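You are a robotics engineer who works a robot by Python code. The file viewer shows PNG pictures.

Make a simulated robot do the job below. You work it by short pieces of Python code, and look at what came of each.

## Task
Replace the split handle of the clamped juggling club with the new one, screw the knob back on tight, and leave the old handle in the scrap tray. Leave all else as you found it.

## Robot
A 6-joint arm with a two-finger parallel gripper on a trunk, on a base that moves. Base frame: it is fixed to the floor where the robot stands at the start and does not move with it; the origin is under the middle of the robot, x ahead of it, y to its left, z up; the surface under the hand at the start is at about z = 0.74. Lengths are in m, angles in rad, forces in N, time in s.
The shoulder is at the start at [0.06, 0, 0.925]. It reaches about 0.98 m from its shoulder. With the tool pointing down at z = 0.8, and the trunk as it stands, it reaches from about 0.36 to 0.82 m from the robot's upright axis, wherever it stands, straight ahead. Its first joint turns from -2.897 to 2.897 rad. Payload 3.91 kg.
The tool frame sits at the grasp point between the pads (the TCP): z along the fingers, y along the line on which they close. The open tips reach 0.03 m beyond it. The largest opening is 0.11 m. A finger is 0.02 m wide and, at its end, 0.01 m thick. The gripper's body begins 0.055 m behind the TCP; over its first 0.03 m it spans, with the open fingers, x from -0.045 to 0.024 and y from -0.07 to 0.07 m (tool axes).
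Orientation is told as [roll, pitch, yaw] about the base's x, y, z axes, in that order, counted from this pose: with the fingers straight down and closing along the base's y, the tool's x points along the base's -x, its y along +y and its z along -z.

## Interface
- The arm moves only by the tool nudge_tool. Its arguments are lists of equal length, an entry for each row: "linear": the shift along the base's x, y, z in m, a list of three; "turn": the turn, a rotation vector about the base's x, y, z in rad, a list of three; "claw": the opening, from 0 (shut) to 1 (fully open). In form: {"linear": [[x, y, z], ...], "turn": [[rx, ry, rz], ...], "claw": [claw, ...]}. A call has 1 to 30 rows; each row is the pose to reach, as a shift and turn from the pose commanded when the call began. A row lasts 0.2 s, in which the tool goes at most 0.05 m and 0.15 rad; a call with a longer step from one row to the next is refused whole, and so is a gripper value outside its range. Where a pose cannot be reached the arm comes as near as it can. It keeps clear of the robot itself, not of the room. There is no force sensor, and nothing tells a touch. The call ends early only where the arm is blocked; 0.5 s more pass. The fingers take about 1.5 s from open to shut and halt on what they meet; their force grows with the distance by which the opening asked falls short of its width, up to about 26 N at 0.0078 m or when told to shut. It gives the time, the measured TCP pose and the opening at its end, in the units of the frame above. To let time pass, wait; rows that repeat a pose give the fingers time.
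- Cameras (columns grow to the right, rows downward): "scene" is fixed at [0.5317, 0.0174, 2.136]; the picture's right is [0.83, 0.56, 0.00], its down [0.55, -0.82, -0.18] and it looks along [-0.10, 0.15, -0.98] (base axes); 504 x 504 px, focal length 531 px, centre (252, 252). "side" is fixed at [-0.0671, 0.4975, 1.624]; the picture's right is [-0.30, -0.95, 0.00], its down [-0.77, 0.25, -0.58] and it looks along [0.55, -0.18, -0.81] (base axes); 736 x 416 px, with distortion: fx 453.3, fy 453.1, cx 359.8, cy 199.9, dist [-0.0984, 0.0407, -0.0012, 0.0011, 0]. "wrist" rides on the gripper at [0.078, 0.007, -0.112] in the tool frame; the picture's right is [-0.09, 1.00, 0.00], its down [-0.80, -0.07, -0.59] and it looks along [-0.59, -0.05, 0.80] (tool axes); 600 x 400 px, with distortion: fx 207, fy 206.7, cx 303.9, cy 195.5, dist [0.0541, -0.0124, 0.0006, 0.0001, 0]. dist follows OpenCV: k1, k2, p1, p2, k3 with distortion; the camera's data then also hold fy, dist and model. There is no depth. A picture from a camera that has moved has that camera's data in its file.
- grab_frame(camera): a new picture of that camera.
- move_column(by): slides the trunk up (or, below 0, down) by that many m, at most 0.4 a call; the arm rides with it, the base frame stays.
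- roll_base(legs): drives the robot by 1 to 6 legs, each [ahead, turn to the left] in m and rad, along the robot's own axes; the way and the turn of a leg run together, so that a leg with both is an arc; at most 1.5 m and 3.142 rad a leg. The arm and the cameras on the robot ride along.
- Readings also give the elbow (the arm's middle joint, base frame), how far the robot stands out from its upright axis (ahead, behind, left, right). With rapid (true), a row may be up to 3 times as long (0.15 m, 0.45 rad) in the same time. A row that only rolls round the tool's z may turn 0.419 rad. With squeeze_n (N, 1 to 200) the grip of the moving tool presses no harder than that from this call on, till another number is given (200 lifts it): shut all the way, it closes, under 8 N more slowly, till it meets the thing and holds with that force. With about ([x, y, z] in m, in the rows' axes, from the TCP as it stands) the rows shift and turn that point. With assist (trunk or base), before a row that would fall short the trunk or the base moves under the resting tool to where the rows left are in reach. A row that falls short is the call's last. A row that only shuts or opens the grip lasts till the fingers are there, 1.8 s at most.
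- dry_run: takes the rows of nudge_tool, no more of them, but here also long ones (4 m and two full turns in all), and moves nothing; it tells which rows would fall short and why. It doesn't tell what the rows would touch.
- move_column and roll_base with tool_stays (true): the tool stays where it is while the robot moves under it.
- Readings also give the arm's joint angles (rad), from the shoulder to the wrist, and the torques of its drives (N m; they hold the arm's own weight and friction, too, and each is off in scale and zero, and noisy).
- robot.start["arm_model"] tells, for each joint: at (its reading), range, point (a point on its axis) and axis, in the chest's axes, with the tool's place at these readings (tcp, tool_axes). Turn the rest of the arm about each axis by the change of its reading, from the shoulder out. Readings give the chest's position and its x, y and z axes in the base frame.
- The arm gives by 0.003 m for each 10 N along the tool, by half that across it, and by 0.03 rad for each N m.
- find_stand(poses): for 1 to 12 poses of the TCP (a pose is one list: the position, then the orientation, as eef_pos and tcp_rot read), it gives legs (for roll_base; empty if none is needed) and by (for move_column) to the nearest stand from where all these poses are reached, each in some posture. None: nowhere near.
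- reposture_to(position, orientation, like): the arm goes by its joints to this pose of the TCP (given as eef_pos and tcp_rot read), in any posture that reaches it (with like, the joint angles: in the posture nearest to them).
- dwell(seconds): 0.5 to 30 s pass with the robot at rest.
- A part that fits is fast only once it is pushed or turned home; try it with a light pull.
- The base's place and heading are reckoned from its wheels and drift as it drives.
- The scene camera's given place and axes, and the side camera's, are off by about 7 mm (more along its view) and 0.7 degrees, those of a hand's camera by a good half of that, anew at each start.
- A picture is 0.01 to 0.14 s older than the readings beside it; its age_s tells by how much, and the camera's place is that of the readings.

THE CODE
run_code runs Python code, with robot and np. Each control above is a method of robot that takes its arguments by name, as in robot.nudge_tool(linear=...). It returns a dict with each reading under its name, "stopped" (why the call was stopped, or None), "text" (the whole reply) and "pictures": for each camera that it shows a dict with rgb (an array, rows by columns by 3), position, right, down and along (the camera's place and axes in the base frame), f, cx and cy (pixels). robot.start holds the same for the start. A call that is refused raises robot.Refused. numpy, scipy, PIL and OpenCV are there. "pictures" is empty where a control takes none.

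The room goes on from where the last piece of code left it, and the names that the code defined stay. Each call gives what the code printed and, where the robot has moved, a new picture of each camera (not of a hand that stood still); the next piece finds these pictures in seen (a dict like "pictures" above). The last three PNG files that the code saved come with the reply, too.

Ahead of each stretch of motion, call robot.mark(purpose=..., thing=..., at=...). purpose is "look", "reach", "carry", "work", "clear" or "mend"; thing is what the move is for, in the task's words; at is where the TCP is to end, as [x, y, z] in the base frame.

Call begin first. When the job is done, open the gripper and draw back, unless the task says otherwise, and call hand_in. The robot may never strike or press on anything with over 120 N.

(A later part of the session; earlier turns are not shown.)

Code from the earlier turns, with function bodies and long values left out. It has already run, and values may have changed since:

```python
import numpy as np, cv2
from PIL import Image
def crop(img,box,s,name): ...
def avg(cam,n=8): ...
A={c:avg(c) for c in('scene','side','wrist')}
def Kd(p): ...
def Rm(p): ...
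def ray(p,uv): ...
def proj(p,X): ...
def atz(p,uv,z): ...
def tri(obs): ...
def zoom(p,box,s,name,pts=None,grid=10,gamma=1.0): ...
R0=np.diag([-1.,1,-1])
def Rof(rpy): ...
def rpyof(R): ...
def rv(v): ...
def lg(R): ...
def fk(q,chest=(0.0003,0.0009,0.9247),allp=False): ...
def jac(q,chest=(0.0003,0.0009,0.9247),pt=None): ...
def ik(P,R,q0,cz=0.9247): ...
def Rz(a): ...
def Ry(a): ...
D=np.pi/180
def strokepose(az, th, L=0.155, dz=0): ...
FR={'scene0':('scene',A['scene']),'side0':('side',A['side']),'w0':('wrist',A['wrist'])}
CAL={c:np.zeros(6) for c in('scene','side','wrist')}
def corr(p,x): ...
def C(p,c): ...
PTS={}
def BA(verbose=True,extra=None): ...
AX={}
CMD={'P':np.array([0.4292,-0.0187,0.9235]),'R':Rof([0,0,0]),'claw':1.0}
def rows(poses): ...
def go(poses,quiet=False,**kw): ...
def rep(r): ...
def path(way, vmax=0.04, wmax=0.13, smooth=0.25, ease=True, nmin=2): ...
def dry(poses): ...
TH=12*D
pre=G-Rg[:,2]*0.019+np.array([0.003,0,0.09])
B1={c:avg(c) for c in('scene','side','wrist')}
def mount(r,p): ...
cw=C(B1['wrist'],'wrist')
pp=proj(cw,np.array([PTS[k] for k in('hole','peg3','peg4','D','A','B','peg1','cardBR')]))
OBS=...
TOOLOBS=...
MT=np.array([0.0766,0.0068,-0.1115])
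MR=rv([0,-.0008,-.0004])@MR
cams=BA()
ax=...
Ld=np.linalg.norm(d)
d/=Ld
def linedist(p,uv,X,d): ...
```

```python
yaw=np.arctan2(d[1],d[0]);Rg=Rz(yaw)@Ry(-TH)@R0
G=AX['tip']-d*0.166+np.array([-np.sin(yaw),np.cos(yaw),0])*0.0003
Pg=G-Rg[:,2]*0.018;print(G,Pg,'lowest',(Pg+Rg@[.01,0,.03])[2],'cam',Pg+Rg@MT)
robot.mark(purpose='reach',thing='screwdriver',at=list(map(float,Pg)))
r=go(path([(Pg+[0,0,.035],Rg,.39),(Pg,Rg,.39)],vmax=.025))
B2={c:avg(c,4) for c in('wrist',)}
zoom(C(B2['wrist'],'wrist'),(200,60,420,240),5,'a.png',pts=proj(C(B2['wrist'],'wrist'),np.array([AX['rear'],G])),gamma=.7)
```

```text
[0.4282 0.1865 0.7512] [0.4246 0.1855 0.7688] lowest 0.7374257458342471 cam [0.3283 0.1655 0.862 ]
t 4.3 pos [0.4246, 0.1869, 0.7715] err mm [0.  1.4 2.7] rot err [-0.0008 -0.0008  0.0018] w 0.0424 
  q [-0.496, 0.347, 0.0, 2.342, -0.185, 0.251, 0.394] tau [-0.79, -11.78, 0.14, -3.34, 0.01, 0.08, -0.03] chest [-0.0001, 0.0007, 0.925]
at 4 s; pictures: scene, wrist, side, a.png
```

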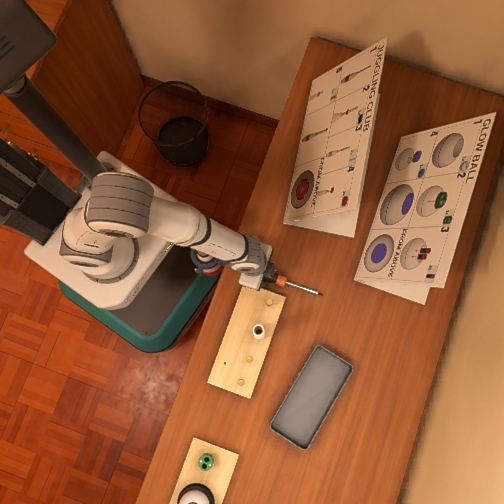

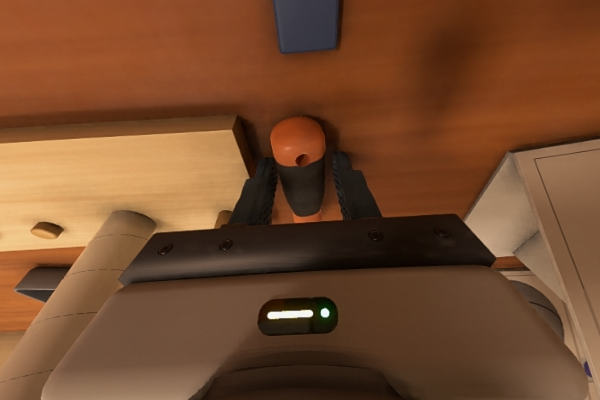

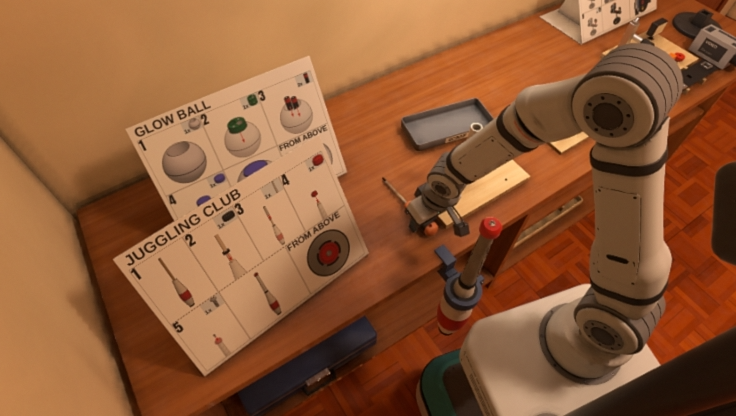

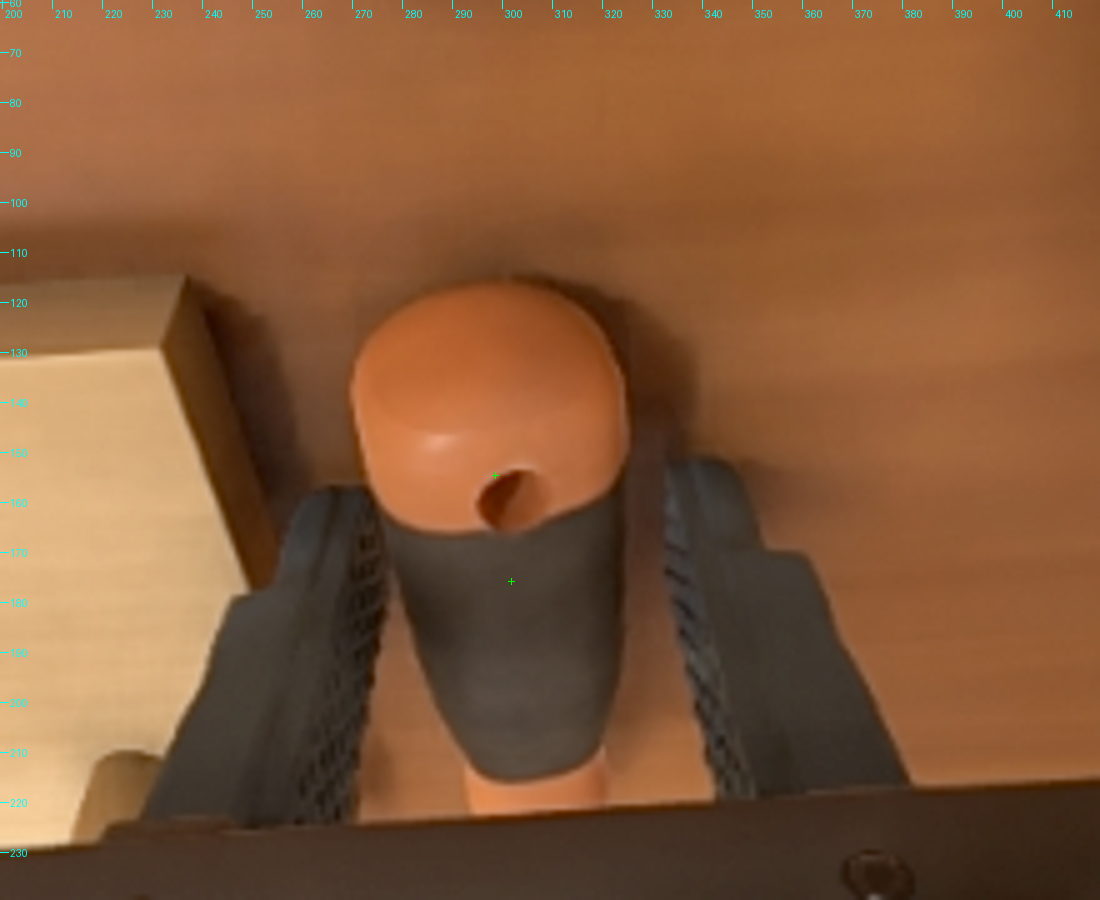

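```python
def toolpose(p):
    R=Rm(p).T@MR
    u,s,vt=np.linalg.svd(R);R=u@vt
    return np.array(p['position'])-R@MT,R
for nm,p,c in(('w0',A['wrist'],np.array([0.4292,-0.0187,0.9235])),('w1',B1['wrist'],pre),('w2',B2['wrist'],Pg),('w2 call',r['pictures']['wrist'],Pg),('seen',seen['wrist'],Pg)):
    print(nm,toolpose(p)[0],(toolpose(p)[0]-c)*1000)
print(lg(toolpose(B2['wrist'])[1]@Rg.T))
print(fk(r['joint angles'],r['chest position'])[0])
pm=dict(A['wrist']);pm['position']=MT;pm['right'],pm['down'],pm['along']=MR;pm=corr(pm,CAL['wrist'])
def atx(p,uv,x):
    o,v=ray(p,uv);return o+v*(x-o[0])/v[0]
for uv in((360,170.5),(352,169.5),(246,179),(255,178),(345,152),(333,152)): print(uv,atx(pm,uv,.0105))
cw=C(B2['wrist'],'wrist')
print(proj(cw,np.array([PTS['A'],PTS['A']-[0,0,.016],PTS['peg3'],PTS['dhole']])))
zoom(cw,(0,100,280,280),4,'a.png',pts=proj(cw,np.array([PTS['A'],PTS['A']-[0,0,.016],PTS['peg3'],PTS['dhole']])),gamma=.7)
```

```text
Traceback (most recent call last):
  File "code15", line 6, in <module>
    for nm,p,c in(('w0',A['wrist'],np.array([0.4292,-0.0187,0.9235])),('w1',B1['wrist'],pre),('w2',B2['wrist'],Pg),('w2 call',r['pictures']['wrist'],Pg),('seen',seen['wrist'],Pg)):
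                                                                                                                              ~~~~~~~~~~~~~^^^^^^^^^
KeyError: 'wrist'
at 4 s; pictures: none, as the robot has not moved
```

```python
for nm,p,c in(('w0',A['wrist'],np.array([0.4292,-0.0187,0.9235])),('w1',B1['wrist'],pre),('w2',B2['wrist'],Pg),('seen',seen['wrist'],Pg)):
    print(nm,toolpose(p)[0],(toolpose(p)[0]-c)*1000)
print(lg(toolpose(B2['wrist'])[1]@Rg.T))
print(fk(r['joint angles'],r['chest position'])[0])
pm=dict(A['wrist']);pm['position']=MT;pm['right'],pm['down'],pm['along']=MR;pm=corr(pm,CAL['wrist'])
def atx(p,uv,x):
    o,v=ray(p,uv);return o+v*(x-o[0])/v[0]
for uv in((360,170.5),(352,169.5),(246,179),(255,178),(345,152),(333,152)): print(uv,atx(pm,uv,.0105))
cw=C(B2['wrist'],'wrist')
print(proj(cw,np.array([PTS['A'],PTS['A']-[0,0,.016],PTS['peg3'],PTS['dhole']])))
zoom(cw,(0,100,280,280),4,'a.png',pts=proj(cw,np.array([PTS['A'],PTS['A']-[0,0,.016],PTS['peg3'],PTS['dhole']])),gamma=.7)
print(r['text'])
```

```text
w0 [ 0.4292 -0.0195  0.9234] [-0.0147 -0.8216 -0.0835]
w1 [0.4359 0.1865 0.8588] [-0.2009  0.1221  0.2044]
w2 [0.4226 0.1865 0.7691] [-1.9523  0.957   0.2369]
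seen [0.4226 0.1865 0.7691] [-1.9523  0.957   0.2369]
[ 0.     -0.0002  0.0036]
[0.4242 0.1872 0.7718]
(360, 170.5) [ 0.0105  0.0345 -0.0007]
(352, 169.5) [0.0105 0.0302 0.0012]
(246, 179) [ 0.0105 -0.0346 -0.0001]
(255, 178) [ 0.0105 -0.0291  0.0002]
(345, 152) [0.0105 0.03   0.026 ]
(333, 152) [0.0105 0.0218 0.0277]
[[232.2522 129.5656]
 [237.4294 115.6346]
 [ 43.3416 233.8904]
 [302.3615 160.8169]]
time: 4.3
eef_pos: [0.4246, 0.1869, 0.7715]
tcp_rot: [-0.001, -0.21, 0.276]
gripper_width: 0.0424
joint angles: [-0.496, 0.347, 0.0, 2.342, -0.185, 0.251, 0.394]
joint torques: [-0.79, -11.78, 0.14, -3.34, 0.01, 0.08, -0.03]
elbow: [0.2122, 0.0812, 1.2891]
joints allow a turn about the tool's z of: [2.618, -3.316]
trunk travel left (down, up): [-0.35, 0.26]
robot x, y, heading: [0.0013, 0.0004, 0.002]
stands out: [0.459, 0.26, 0.263, 0.263]
chest position: [-0.0001, 0.0007, 0.925]
chest axes: [[1.0, 0.0, 0.0004], [0.0, 1.0, 0.0002], [-0.0004, -0.0002, 1.0]]
at 4 s; pictures: a.png
```

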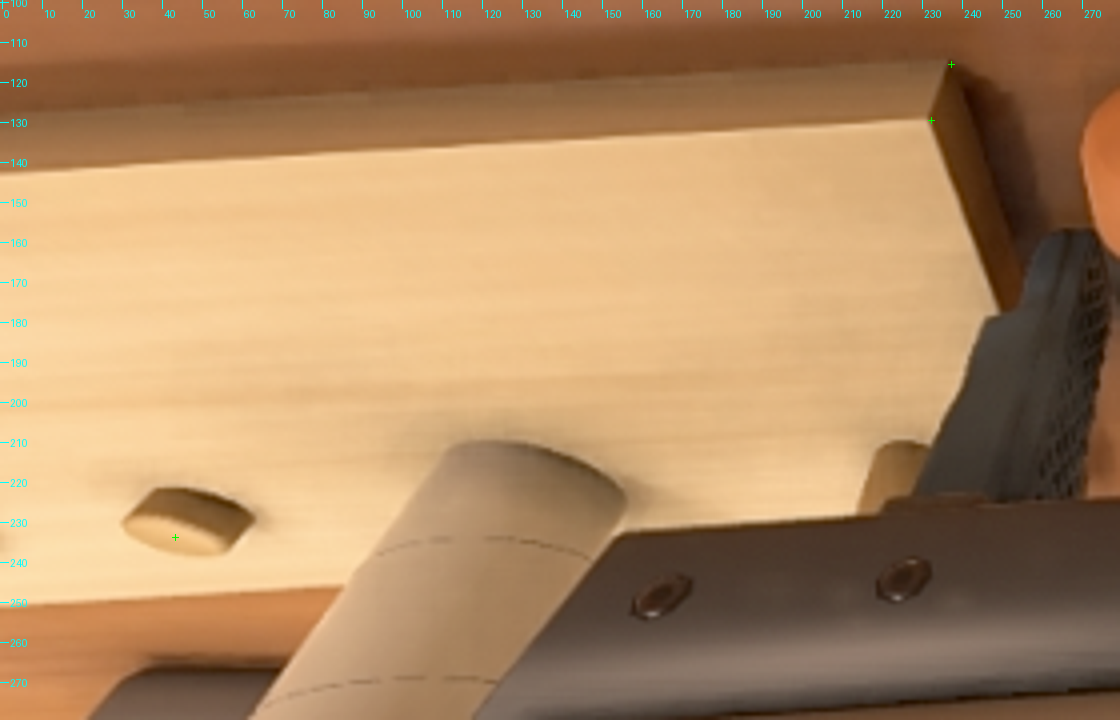

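```python
nl=np.array([-np.sin(yaw),np.cos(yaw),0])
Pg2=Pg-nl*0.0018
r=go([(Pg2,Rg,.35),(Pg2,Rg,0.)])
B3={c:avg(c,4) for c in('wrist','side','scene')}
print(toolpose(B3['wrist'])[0],lg(toolpose(B3['wrist'])[1]@Rg.T))
zoom(B3['wrist'],(240,100,370,240),8,'a.png',gamma=.7)
zoom(B3['side'],(375,170,445,242),12,'b.png',gamma=.7,pts=proj(cams['side0'],AX['tip']))
zoom(B3['scene'],(243,258,328,300),14,'c.png',gamma=.7,pts=proj(cams['scene0'],AX['tip']))
```

```text
t 5.0 pos [0.424, 0.1839, 0.7716] err mm [-1.1  0.1  2.8] rot err [-0.0008 -0.0008  0.0018] w 0.0328 
  q [-0.489, 0.346, 0.0, 2.344, -0.176, 0.25, 0.379] tau [-0.02, -11.73, 0.33, -4.16, 0.0, -0.15, -0.04] chest [-0.0002, 0.0007, 0.9248]
[0.4235 0.1834 0.7709] [ 0.0014 -0.0007  0.0053]
at 5 s; pictures: scene, wrist, side, a.png, b.png, c.png
```

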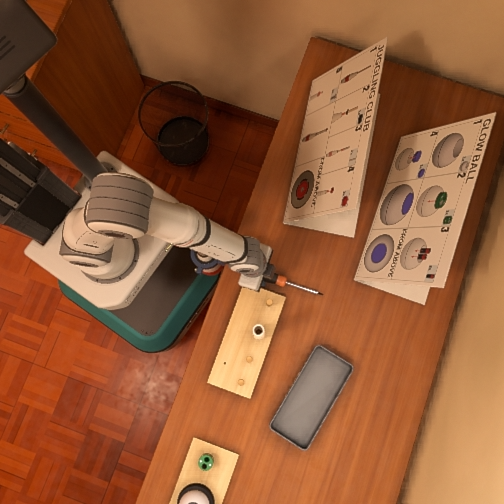

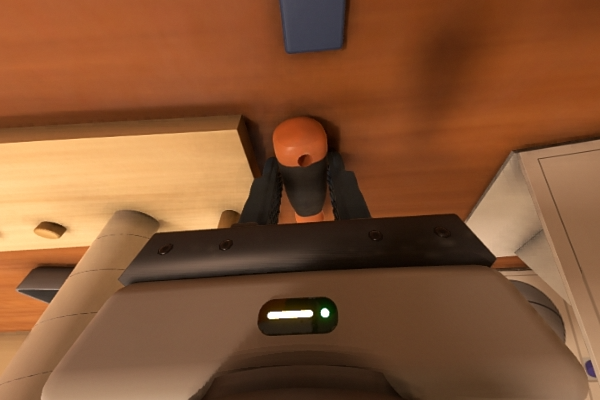

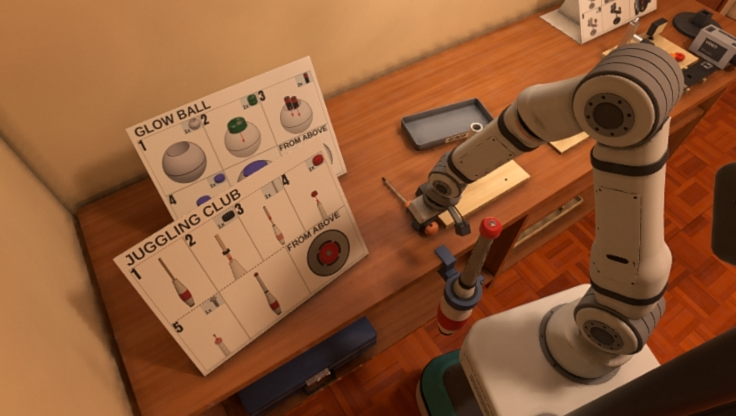

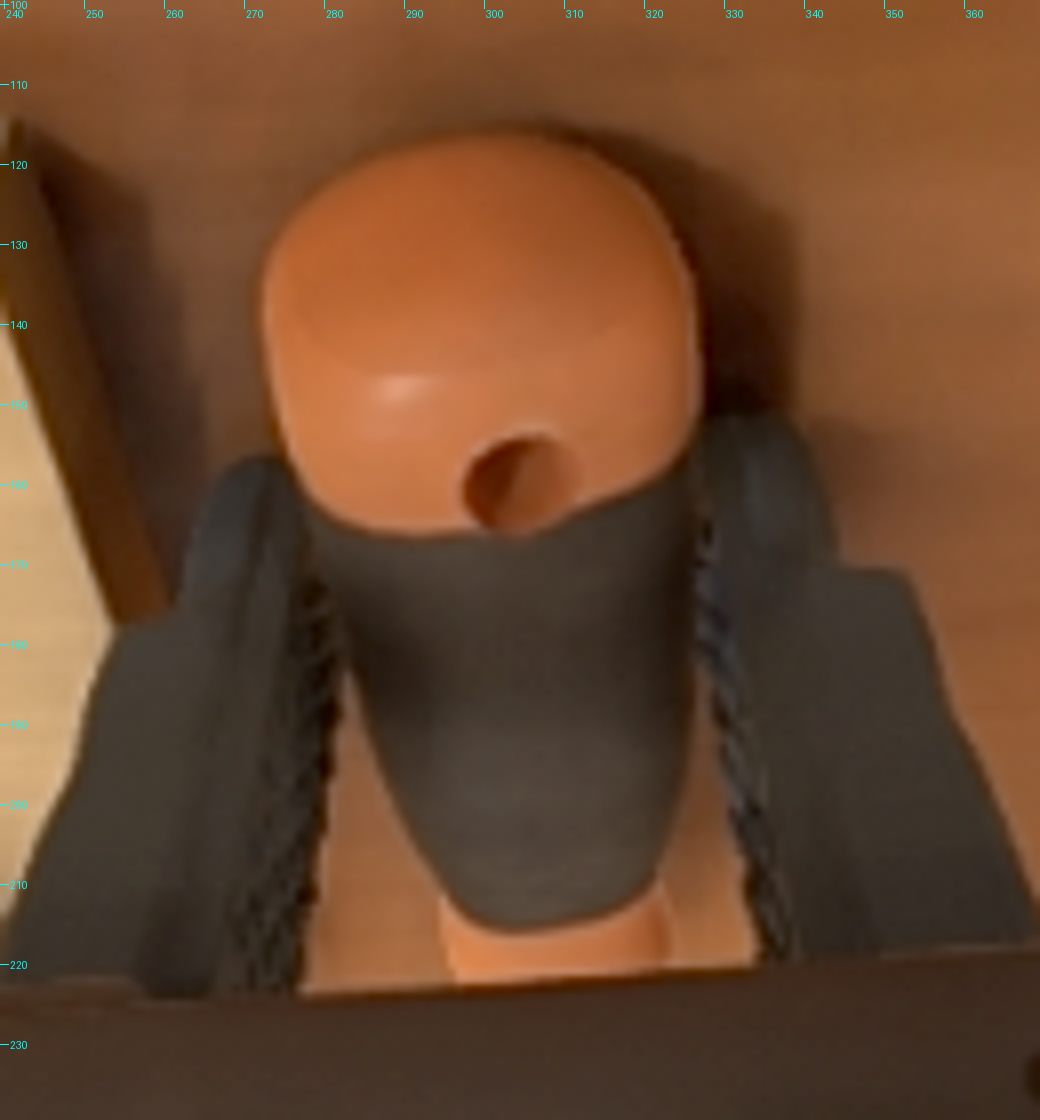

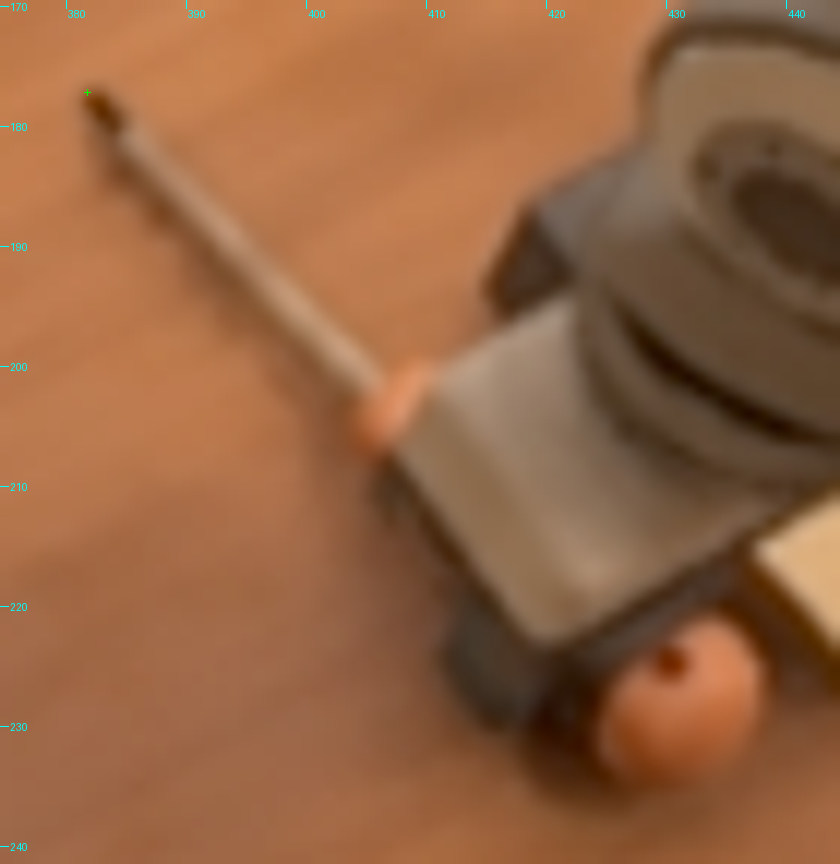

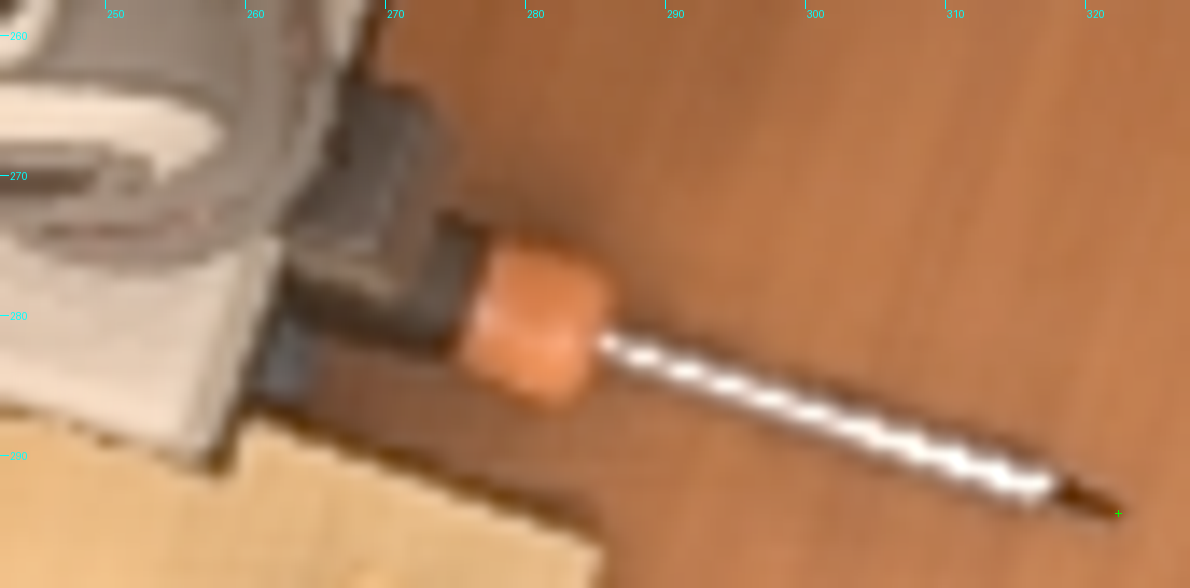

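```python
Pact=np.array([0.4240,0.1838,0.7713]);Ract=Rz(0.003)@Rg
TIP=Ract.T@(AX['tip']-Pact);DD=Ract.T@d
print('tip in tool',TIP,'dir',DD)
PICK=(Pg2.copy(),Rg.copy())
print('trunk front',atz(cams['scene0'],(185,222),.755),atz(cams['scene0'],(148,276),.755))
robot.mark(purpose='carry',thing='screwdriver',at=[0.275,0.16,1.15])
r=go(path([(Pg2+[0,0,.015],Rg,0),(Pg2+[0.02,0.004,.10],Rg,0)],vmax=.035))
B4={c:avg(c,4) for c in('wrist','side','scene')}
P_,R_=fk(r['joint angles'],r['chest position']);tp=P_+R_@TIP
print(P_-CMD['P'],tp)
zoom(B4['wrist'],(240,100,370,240),8,'a.png',gamma=.7)
for c,n in(('side','b.png'),('scene','c.png')):
    u=proj(C(B4[c],c),tp)[0];zoom(B4[c],(int(u[0])-20,int(u[1])-20,int(u[0])+20,int(u[1])+20),20,n,gamma=.7,pts=[u],grid=5)
```

```text
tip in tool [-0.1599  0.0007  0.067 ] dir [-0.9601 -0.003   0.2796]
trunk front [0.1803 0.1833 0.755 ] [0.1852 0.0109 0.755 ]
t 6.4 pos [0.4449, 0.1865, 0.8692] err mm [-0.2 -1.3  0.4] rot err [-0.0013  0.0011  0.0018] w 0.0328 
  q [-0.469, 0.169, 0.0, 2.215, -0.075, 0.553, 0.255] tau [-0.13, -15.15, 0.19, -7.46, -0.17, -0.27, -0.09] chest [0.0004, 0.001, 0.9247]
[ 0.0008 -0.0005  0.0007] [0.6097 0.2341 0.8372]
at 6 s; pictures: scene, wrist, side, a.png, b.png, c.png
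```

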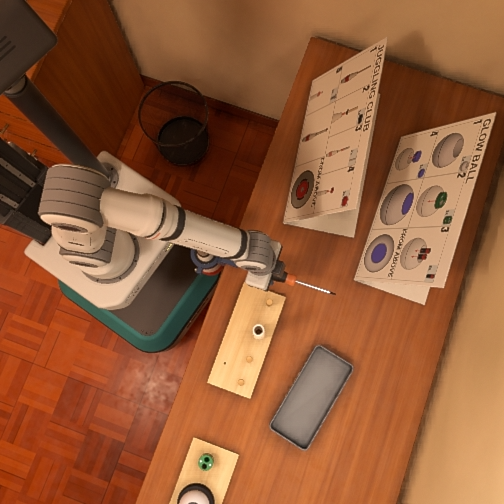

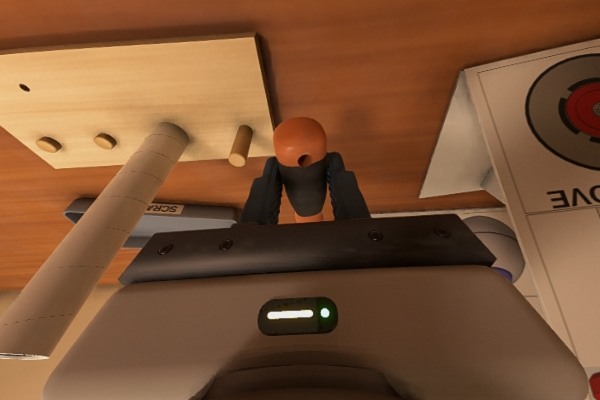

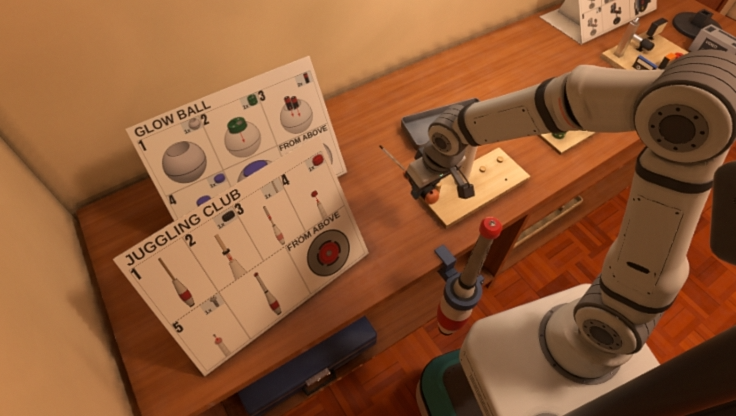

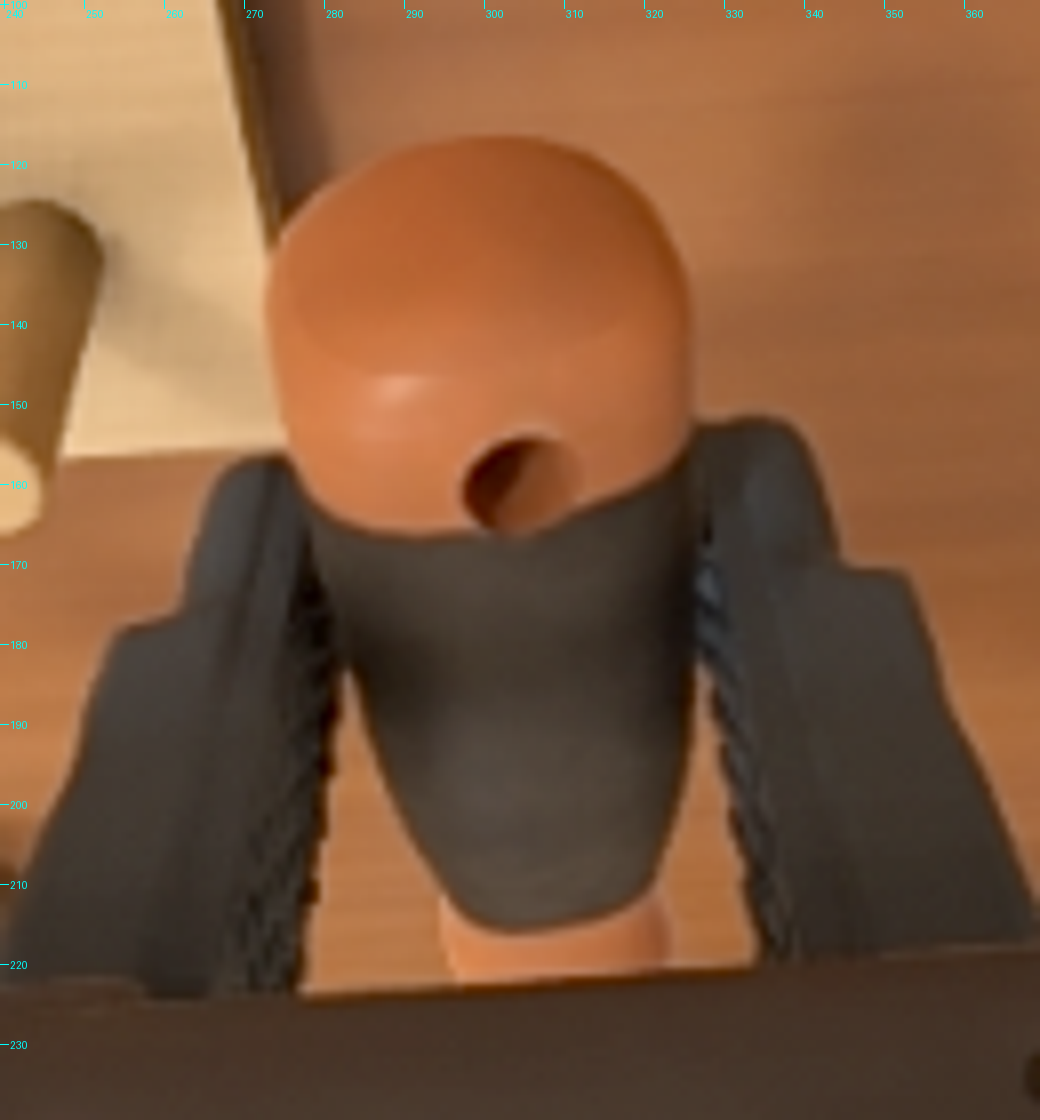

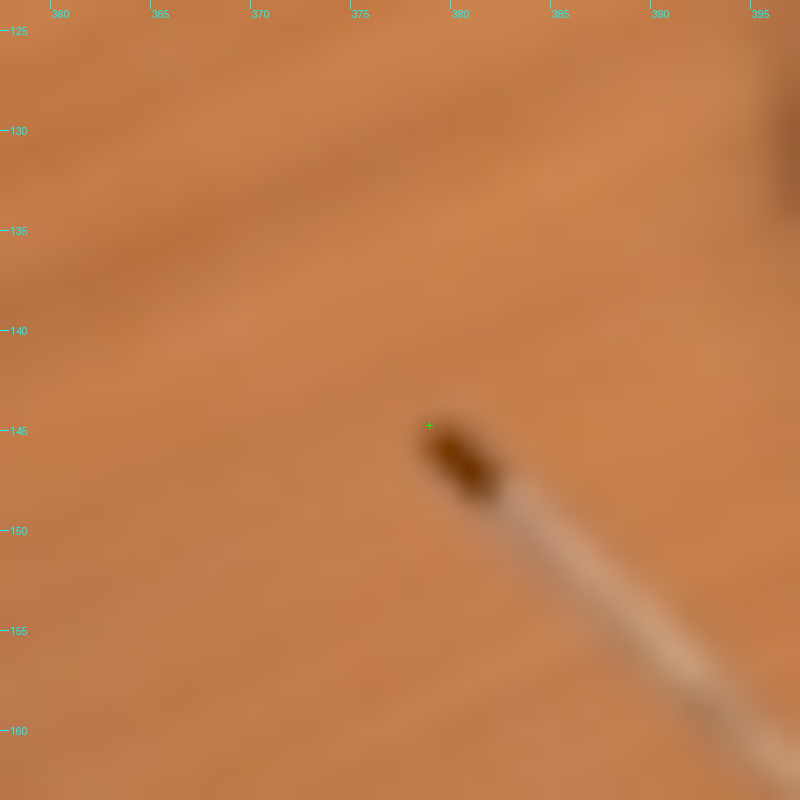

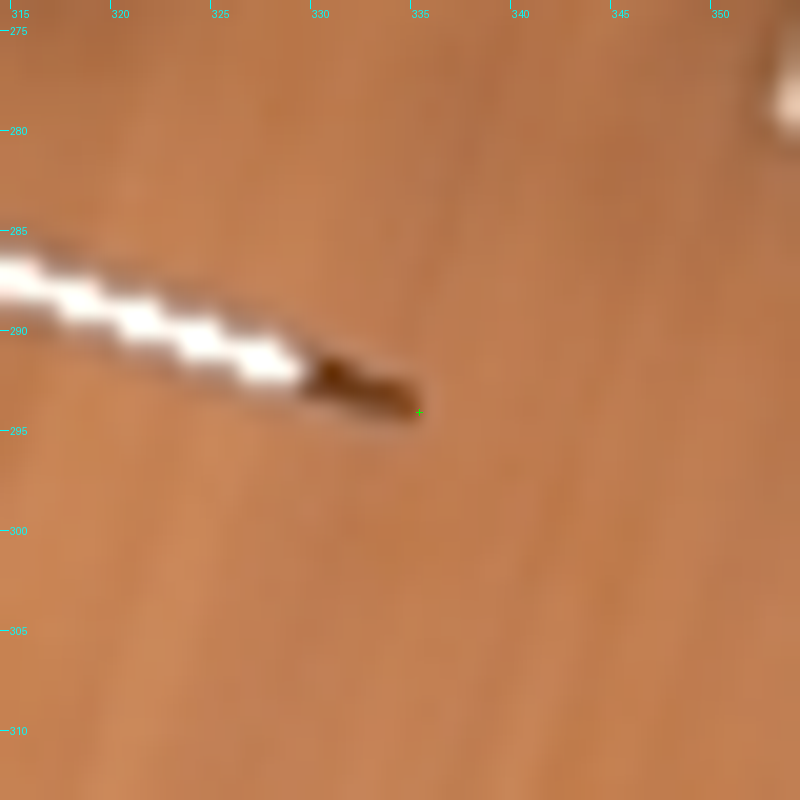

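```python
r=robot.move_column(by=0.25);print(r['text'])
CZ=r['chest position'][2]
CMD['P']=CMD['P']+[0,0,CZ-0.9247];rep(r)
SC=PTS['screw'].copy()
def drvR(az):
    # driver straight down, gripper sits at azimuth az from the screw
    e3=-DD/np.linalg.norm(DD);z=np.array([0,0,1.]);e1=-(z-e3*(z@e3));e1/=np.linalg.norm(e1);e2=np.cross(e3,e1)
    return Rz(az)@np.array([e1,e2,e3])
def drv(az,h,c=0.,off=(0,0)):
    R=drvR(az);return (SC+[off[0],off[1],h]-R@TIP,R,c)
AZ0=37*D
tgt=drv(AZ0,.012);print(tgt)
midR=rv(lg(tgt[1]@CMD['R'].T)*.7)@CMD['R']
pp=path([(np.array([0.35,0.175,1.18]),midR,0),drv(AZ0,.035),tgt])
q=np.array(r['joint angles'])
for P,R,c in pp:
    q,e,m=ik(P,R,q,CZ);print(P,P+R@TIP,q.round(2),round(m,2))
dry(pp)
```

```text
time: 10.0
eef_pos: [0.4449, 0.1876, 1.1194]
tcp_rot: [-0.001, -0.21, 0.276]
gripper_width: 0.0328
joint angles: [-0.471, 0.166, 0.0, 2.215, -0.075, 0.557, 0.255]
joint torques: [0.39, -14.88, 0.27, -7.89, -0.06, -0.22, -0.15]
elbow: [0.1533, 0.0467, 1.5628]
trunk travel left (down, up): [-0.6, 0.01]
robot x, y, heading: [0.0013, 0.0004, 0.002]
stands out: [0.48, 0.26, 0.263, 0.263]
chest position: [0.0001, 0.0012, 1.172]
chest axes: [[1.0, 0.0, 0.0], [0.0, 1.0, -0.0001], [0.0, 0.0001, 1.0]]
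t 10.0 pos [0.4449, 0.1876, 1.1194] err mm [-0.2 -0.2  3.3] rot err [-0.0008 -0.0008  0.0018] w 0.0328 
  q [-0.471, 0.166, 0.0, 2.215, -0.075, 0.557, 0.255] tau [0.39, -14.88, 0.27, -7.89, -0.06, -0.22, -0.15] chest [0.0001, 0.0012, 1.172]
(array([0.2779, 0.1621, 1.1544]), array([[-0.2215, -0.6025, -0.7668],
       [-0.1708,  0.7981, -0.5778],
       [ 0.9601,  0.003 , -0.2796]]), 0.0)
[0.4413 0.1873 1.1187] [0.6033 0.2347 1.0794] [-0.47  0.17  0.    2.2  -0.07  0.61  0.24] 0.37
[0.4332 0.1862 1.1241] [0.5906 0.2346 1.0701] [-0.48  0.18  0.    2.16 -0.05  0.73  0.22] 0.41
[0.4224 0.1847 1.1314] [0.5719 0.2335 1.0583] [-0.49  0.2   0.    2.11 -0.04  0.88  0.19] 0.46
[0.4116 0.1833 1.1386] [0.5511 0.2312 1.0475] [-0.49  0.22  0.    2.06 -0.04  1.02  0.16] 0.5
[0.4008 0.1818 1.1459] [0.5285 0.2277 1.0379] [-0.5   0.25  0.    2.02 -0.03  1.16  0.14] 0.55
[0.39   0.1804 1.1531] [0.5042 0.223  1.0298] [-0.51  0.28  0.    1.98 -0.03  1.29  0.12] 0.58
[0.3793 0.1789 1.1604] [0.4785 0.2172 1.0235] [-0.52  0.31  0.    1.95 -0.03  1.41  0.1 ] 0.6
[0.3685 0.1775 1.1676] [0.4516 0.2104 1.0191] [-0.54  0.34  0.    1.92 -0.03  1.52  0.08] 0.48
[0.3571 0.1759 1.1743] [0.423  0.2025 1.0162] [-0.55  0.36  0.    1.91 -0.03  1.63  0.06] 0.38
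[0.3428 0.1736 1.1782] [0.3908 0.193  1.0127] [-0.56  0.39  0.    1.91 -0.03  1.72  0.05] 0.29
[0.3254 0.1706 1.1791] [0.355  0.182  1.0087] [-0.58  0.42  0.    1.93 -0.02  1.79  0.03] 0.22
[0.3063 0.1672 1.1784] [0.3173 0.17   1.0055] [-0.6   0.44  0.    1.97 -0.02  1.85  0.02] 0.16
[0.2896 0.1642 1.1731] [0.2844 0.159  0.9999] [-0.63  0.47  0.    2.   -0.01  1.88  0.  ] 0.12
[0.2782 0.1621 1.1669] [0.2621 0.1514 0.9946] [-0.64  0.5   0.    2.03 -0.    1.9  -0.01] 0.11
[0.2779 0.1621 1.1544] [0.2615 0.1512 0.9822] [-0.64  0.52  0.    2.04 -0.    1.87 -0.01] 0.14
every row is in reach
at 10 s; pictures: scene, wrist, side
```

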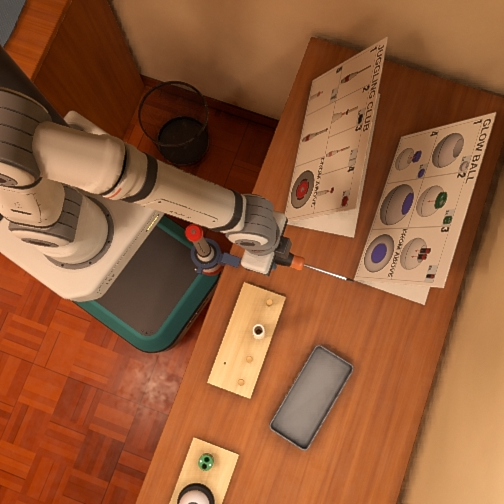

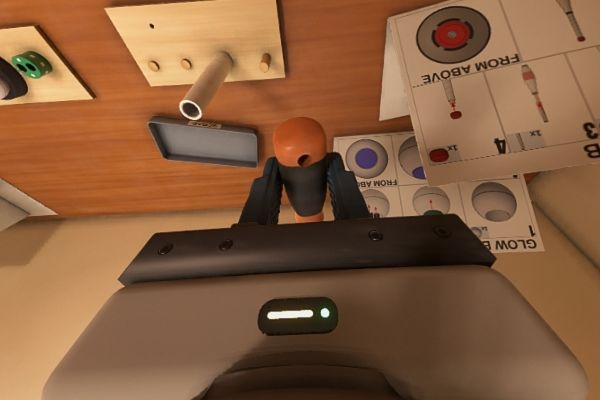

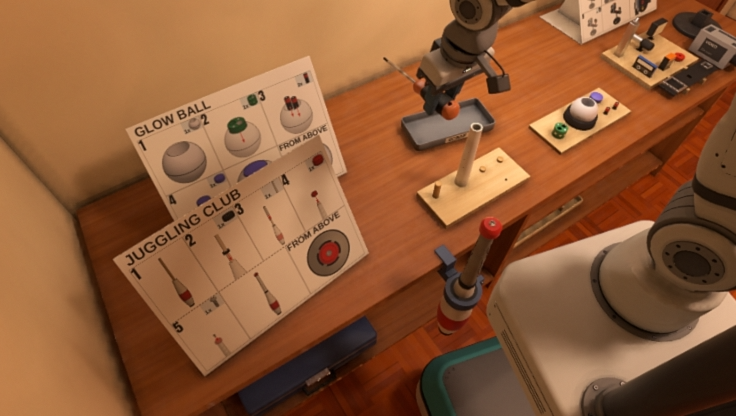

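```python
CMD['P']=Pg2+[0.02,0.004,.35]
B5={c:avg(c,12) for c in('wrist','side','scene')};r5=r
pp=path([(np.array([0.35,0.175,1.18]),midR,0),drv(AZ0,.035),drv(AZ0,.012)])
r=go(pp)
B6={c:avg(c,12) for c in('wrist','side','scene')};r6=r
def state(r):
    P_,R_=fk(r['joint angles'],r['chest position']);return P_,R_
P_,R_=state(r);tp=P_+R_@TIP;print(P_-CMD['P'],lg(R_@CMD['R'].T),tp-SC)
def showscrew(B,pts=None,half=16,s=24,names=('a.png','b.png')):
    for c,n in zip(('side','scene'),names):
        cc=C(B[c],c);u=proj(cc,SC+[0,0,.005])[0].round().astype(int)
        zoom(cc,(u[0]-half,u[1]-half,u[0]+half,u[1]+half),s,n,gamma=.7,pts=None if pts is None else proj(cc,np.array(pts)),grid=5)
showscrew(B6,[tp,SC])
cw=C(B5['wrist'],'wrist')
zoom(cw,(90,0,330,180),5,'c.png',pts=proj(cw,np.array(list(PTS.values()))),gamma=.8)
```

```text
t 13.4 pos [0.2771, 0.1617, 1.1556] err mm [-0.8 -0.4  1.2] rot err [-0.0023 -0.001   0.0004] w 0.0328 
  q [-0.642, 0.522, 0.0, 2.039, -0.003, 1.869, -0.003] tau [0.4, -19.7, 0.13, -4.98, -0.01, 1.09, -0.1] chest [-0.0001, 0.0011, 1.172]
[-0.0015  0.0001 -0.0001] [-0.0019 -0.0003 -0.0012] [-0.0014 -0.0002  0.0119]
at 13 s; pictures: scene, wrist, side, a.png, b.png, c.png
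```

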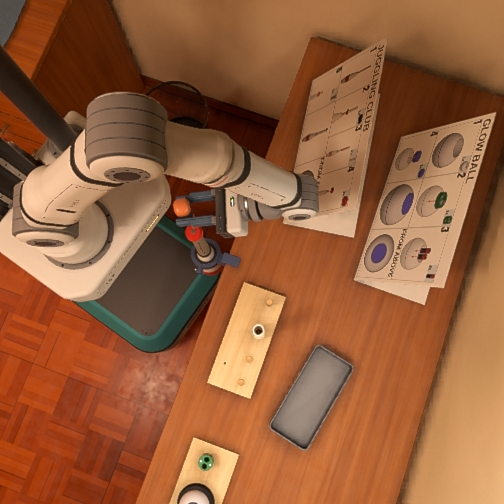

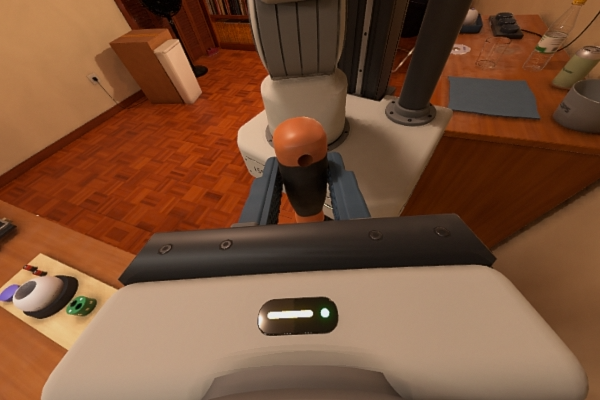

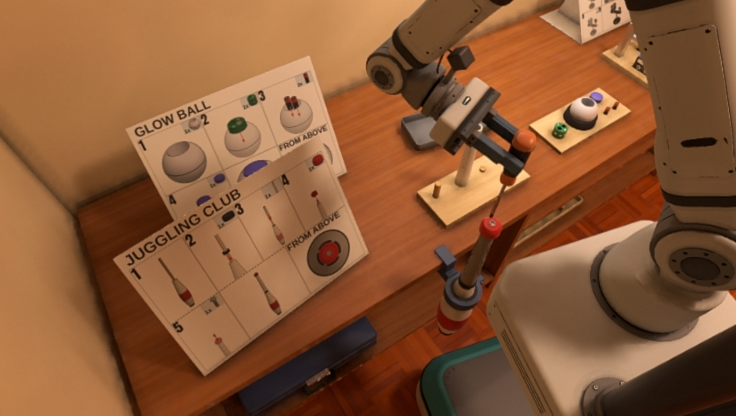

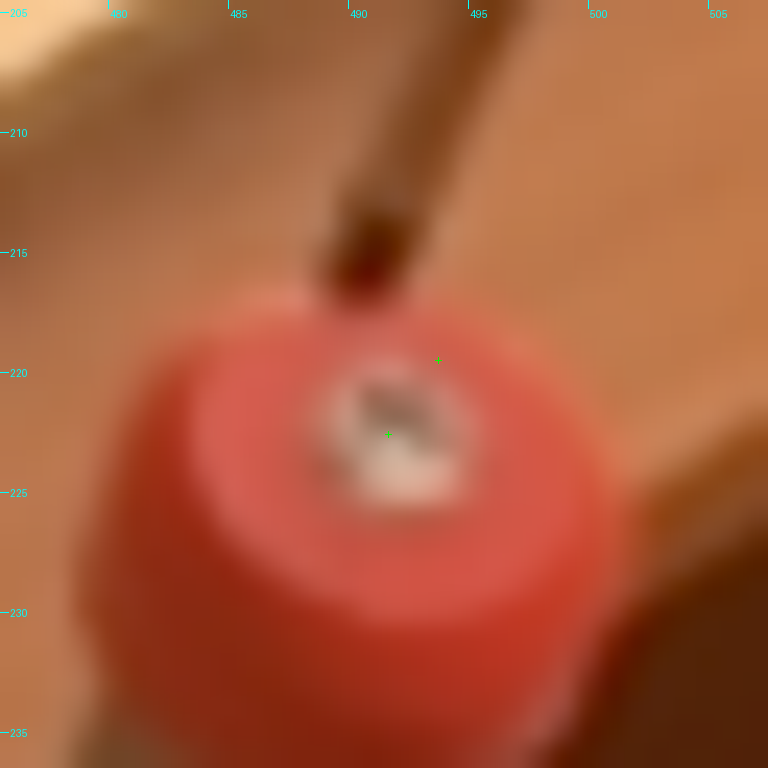

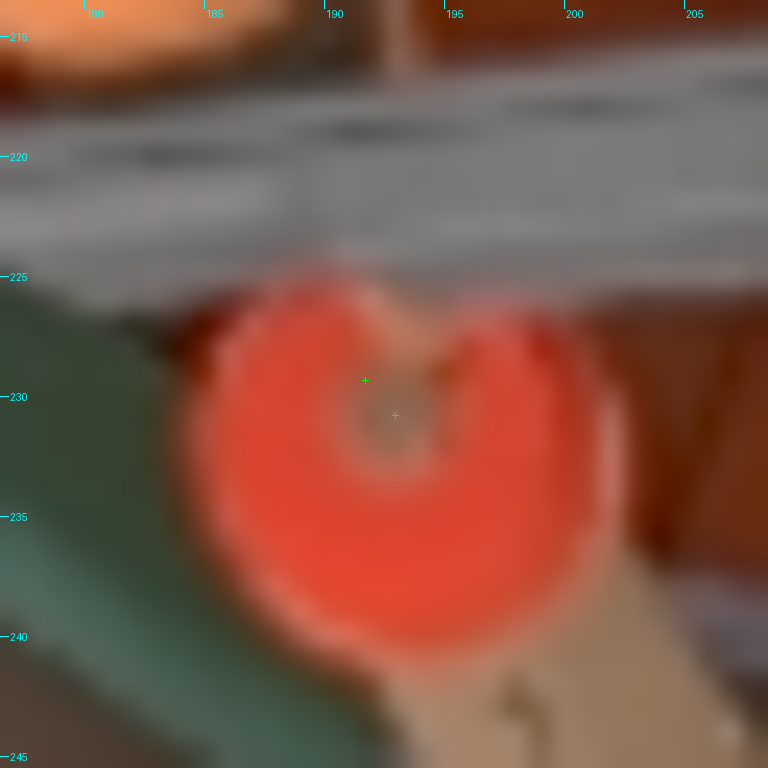

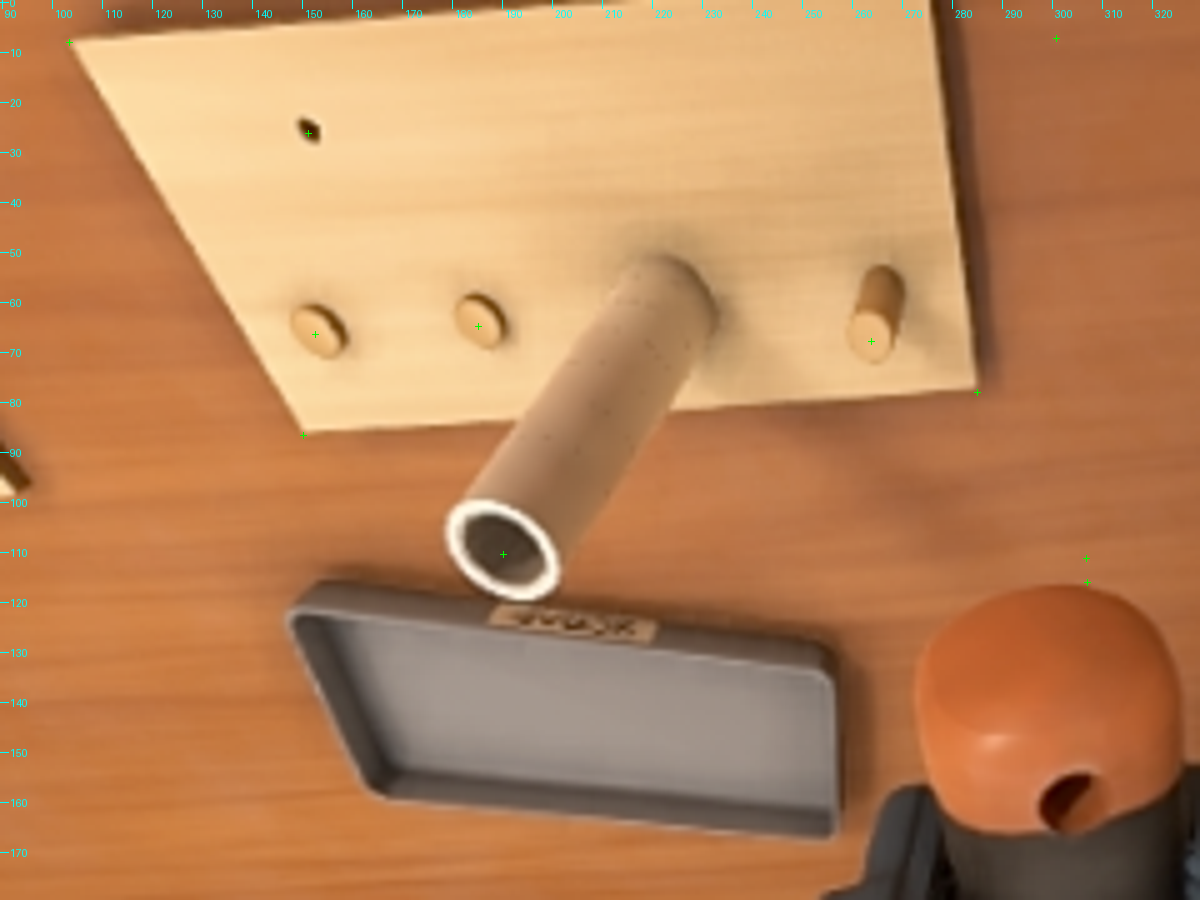

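```python
im=np.hstack([B[ 'wrist']['rgb'][105:230,260:345] for B in(B3,B4,B5,B6)])
zoom(im,(0,0,im.shape[1],im.shape[0]),4,'a.png',gamma=.6,grid=0)
P_,R_=state(r5);tp5=P_+R_@TIP;print(tp5)
ims=[]
for c in('side','scene'):
    u=proj(C(B5[c],c),tp5)[0];print(u);zoom(B5[c],(int(u[0])-15,int(u[1])-15,int(u[0])+15,int(u[1])+15),20,'t.png',gamma=.7,pts=[u],grid=5);ims.append(np.array(Image.open('t.png')))
Image.fromarray(np.hstack(ims)).save('b.png')
P_,R_=state(r6)
axp=np.array([P_+R_@(TIP-DD*s) for s in(0,.012,.04,.07,.1,.125,.186,.205)])
zoom(B6['side'],(465,115,555,240),9,'c.png',gamma=.7,pts=proj(C(B6['side'],'side'),axp))
```

```text
[0.6084 0.235  1.0855]
[382.7784  58.4701]
[353.1433 280.5476]
at 13 s; pictures: t.png, b.png, c.png
```

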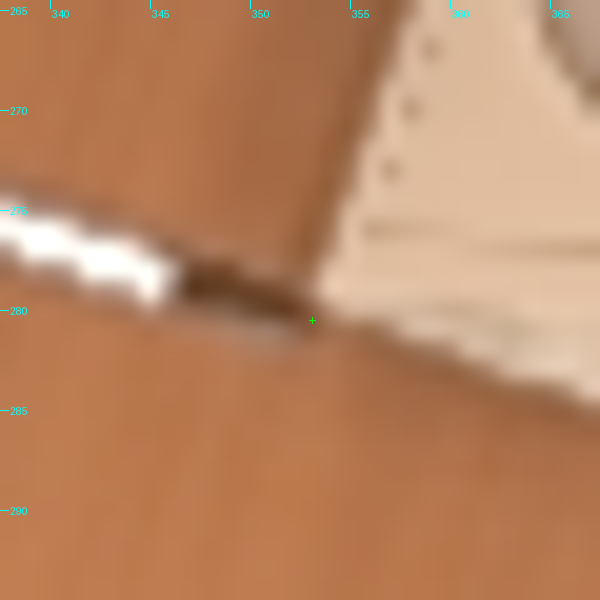

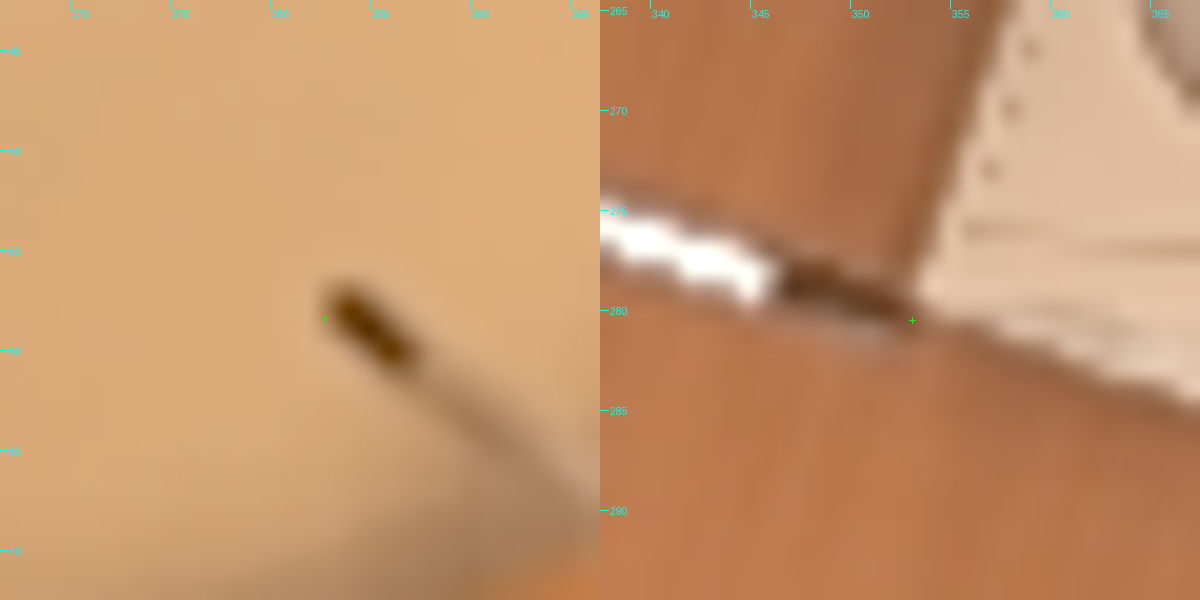

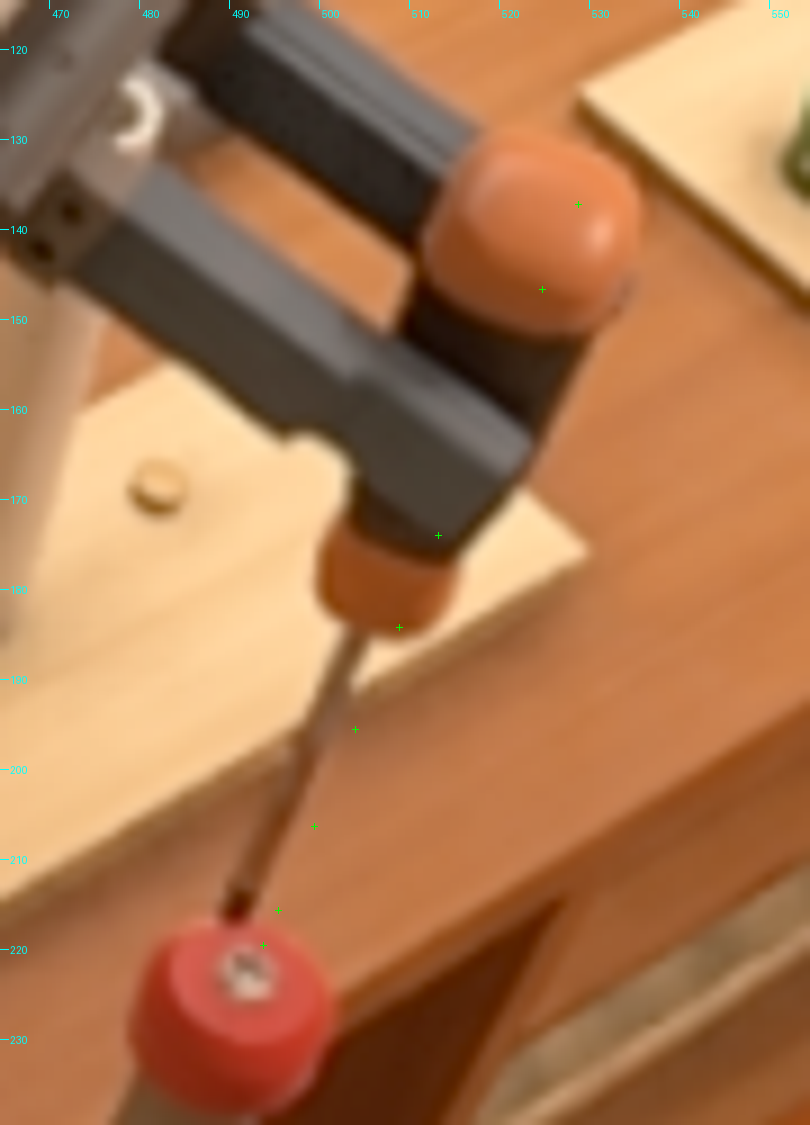

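```python
zoom(im,(0,0,im.shape[1],im.shape[0]),4,'a.png',gamma=.6,grid=0)
w=0.0328/2
fing=np.array([(sx*.01,sy*(w+t),z) for sx in(1,-1) for sy in(1,-1) for t,z in((0,.03),(.009,.03),(.0135,0))])
P_,R_=state(r6)
zoom(B6['side'],(465,115,545,195),13,'b.png',gamma=.55,pts=proj(C(B6['side'],'side'),P_+fing@R_.T))
zoom(B6['scene'],(165,180,235,250),15,'c.png',gamma=.7,pts=proj(C(B6['scene'],'scene'),np.r_[P_+fing@R_.T,axp]))
```

```text
at 13 s; pictures: a.png, b.png, c.png
```

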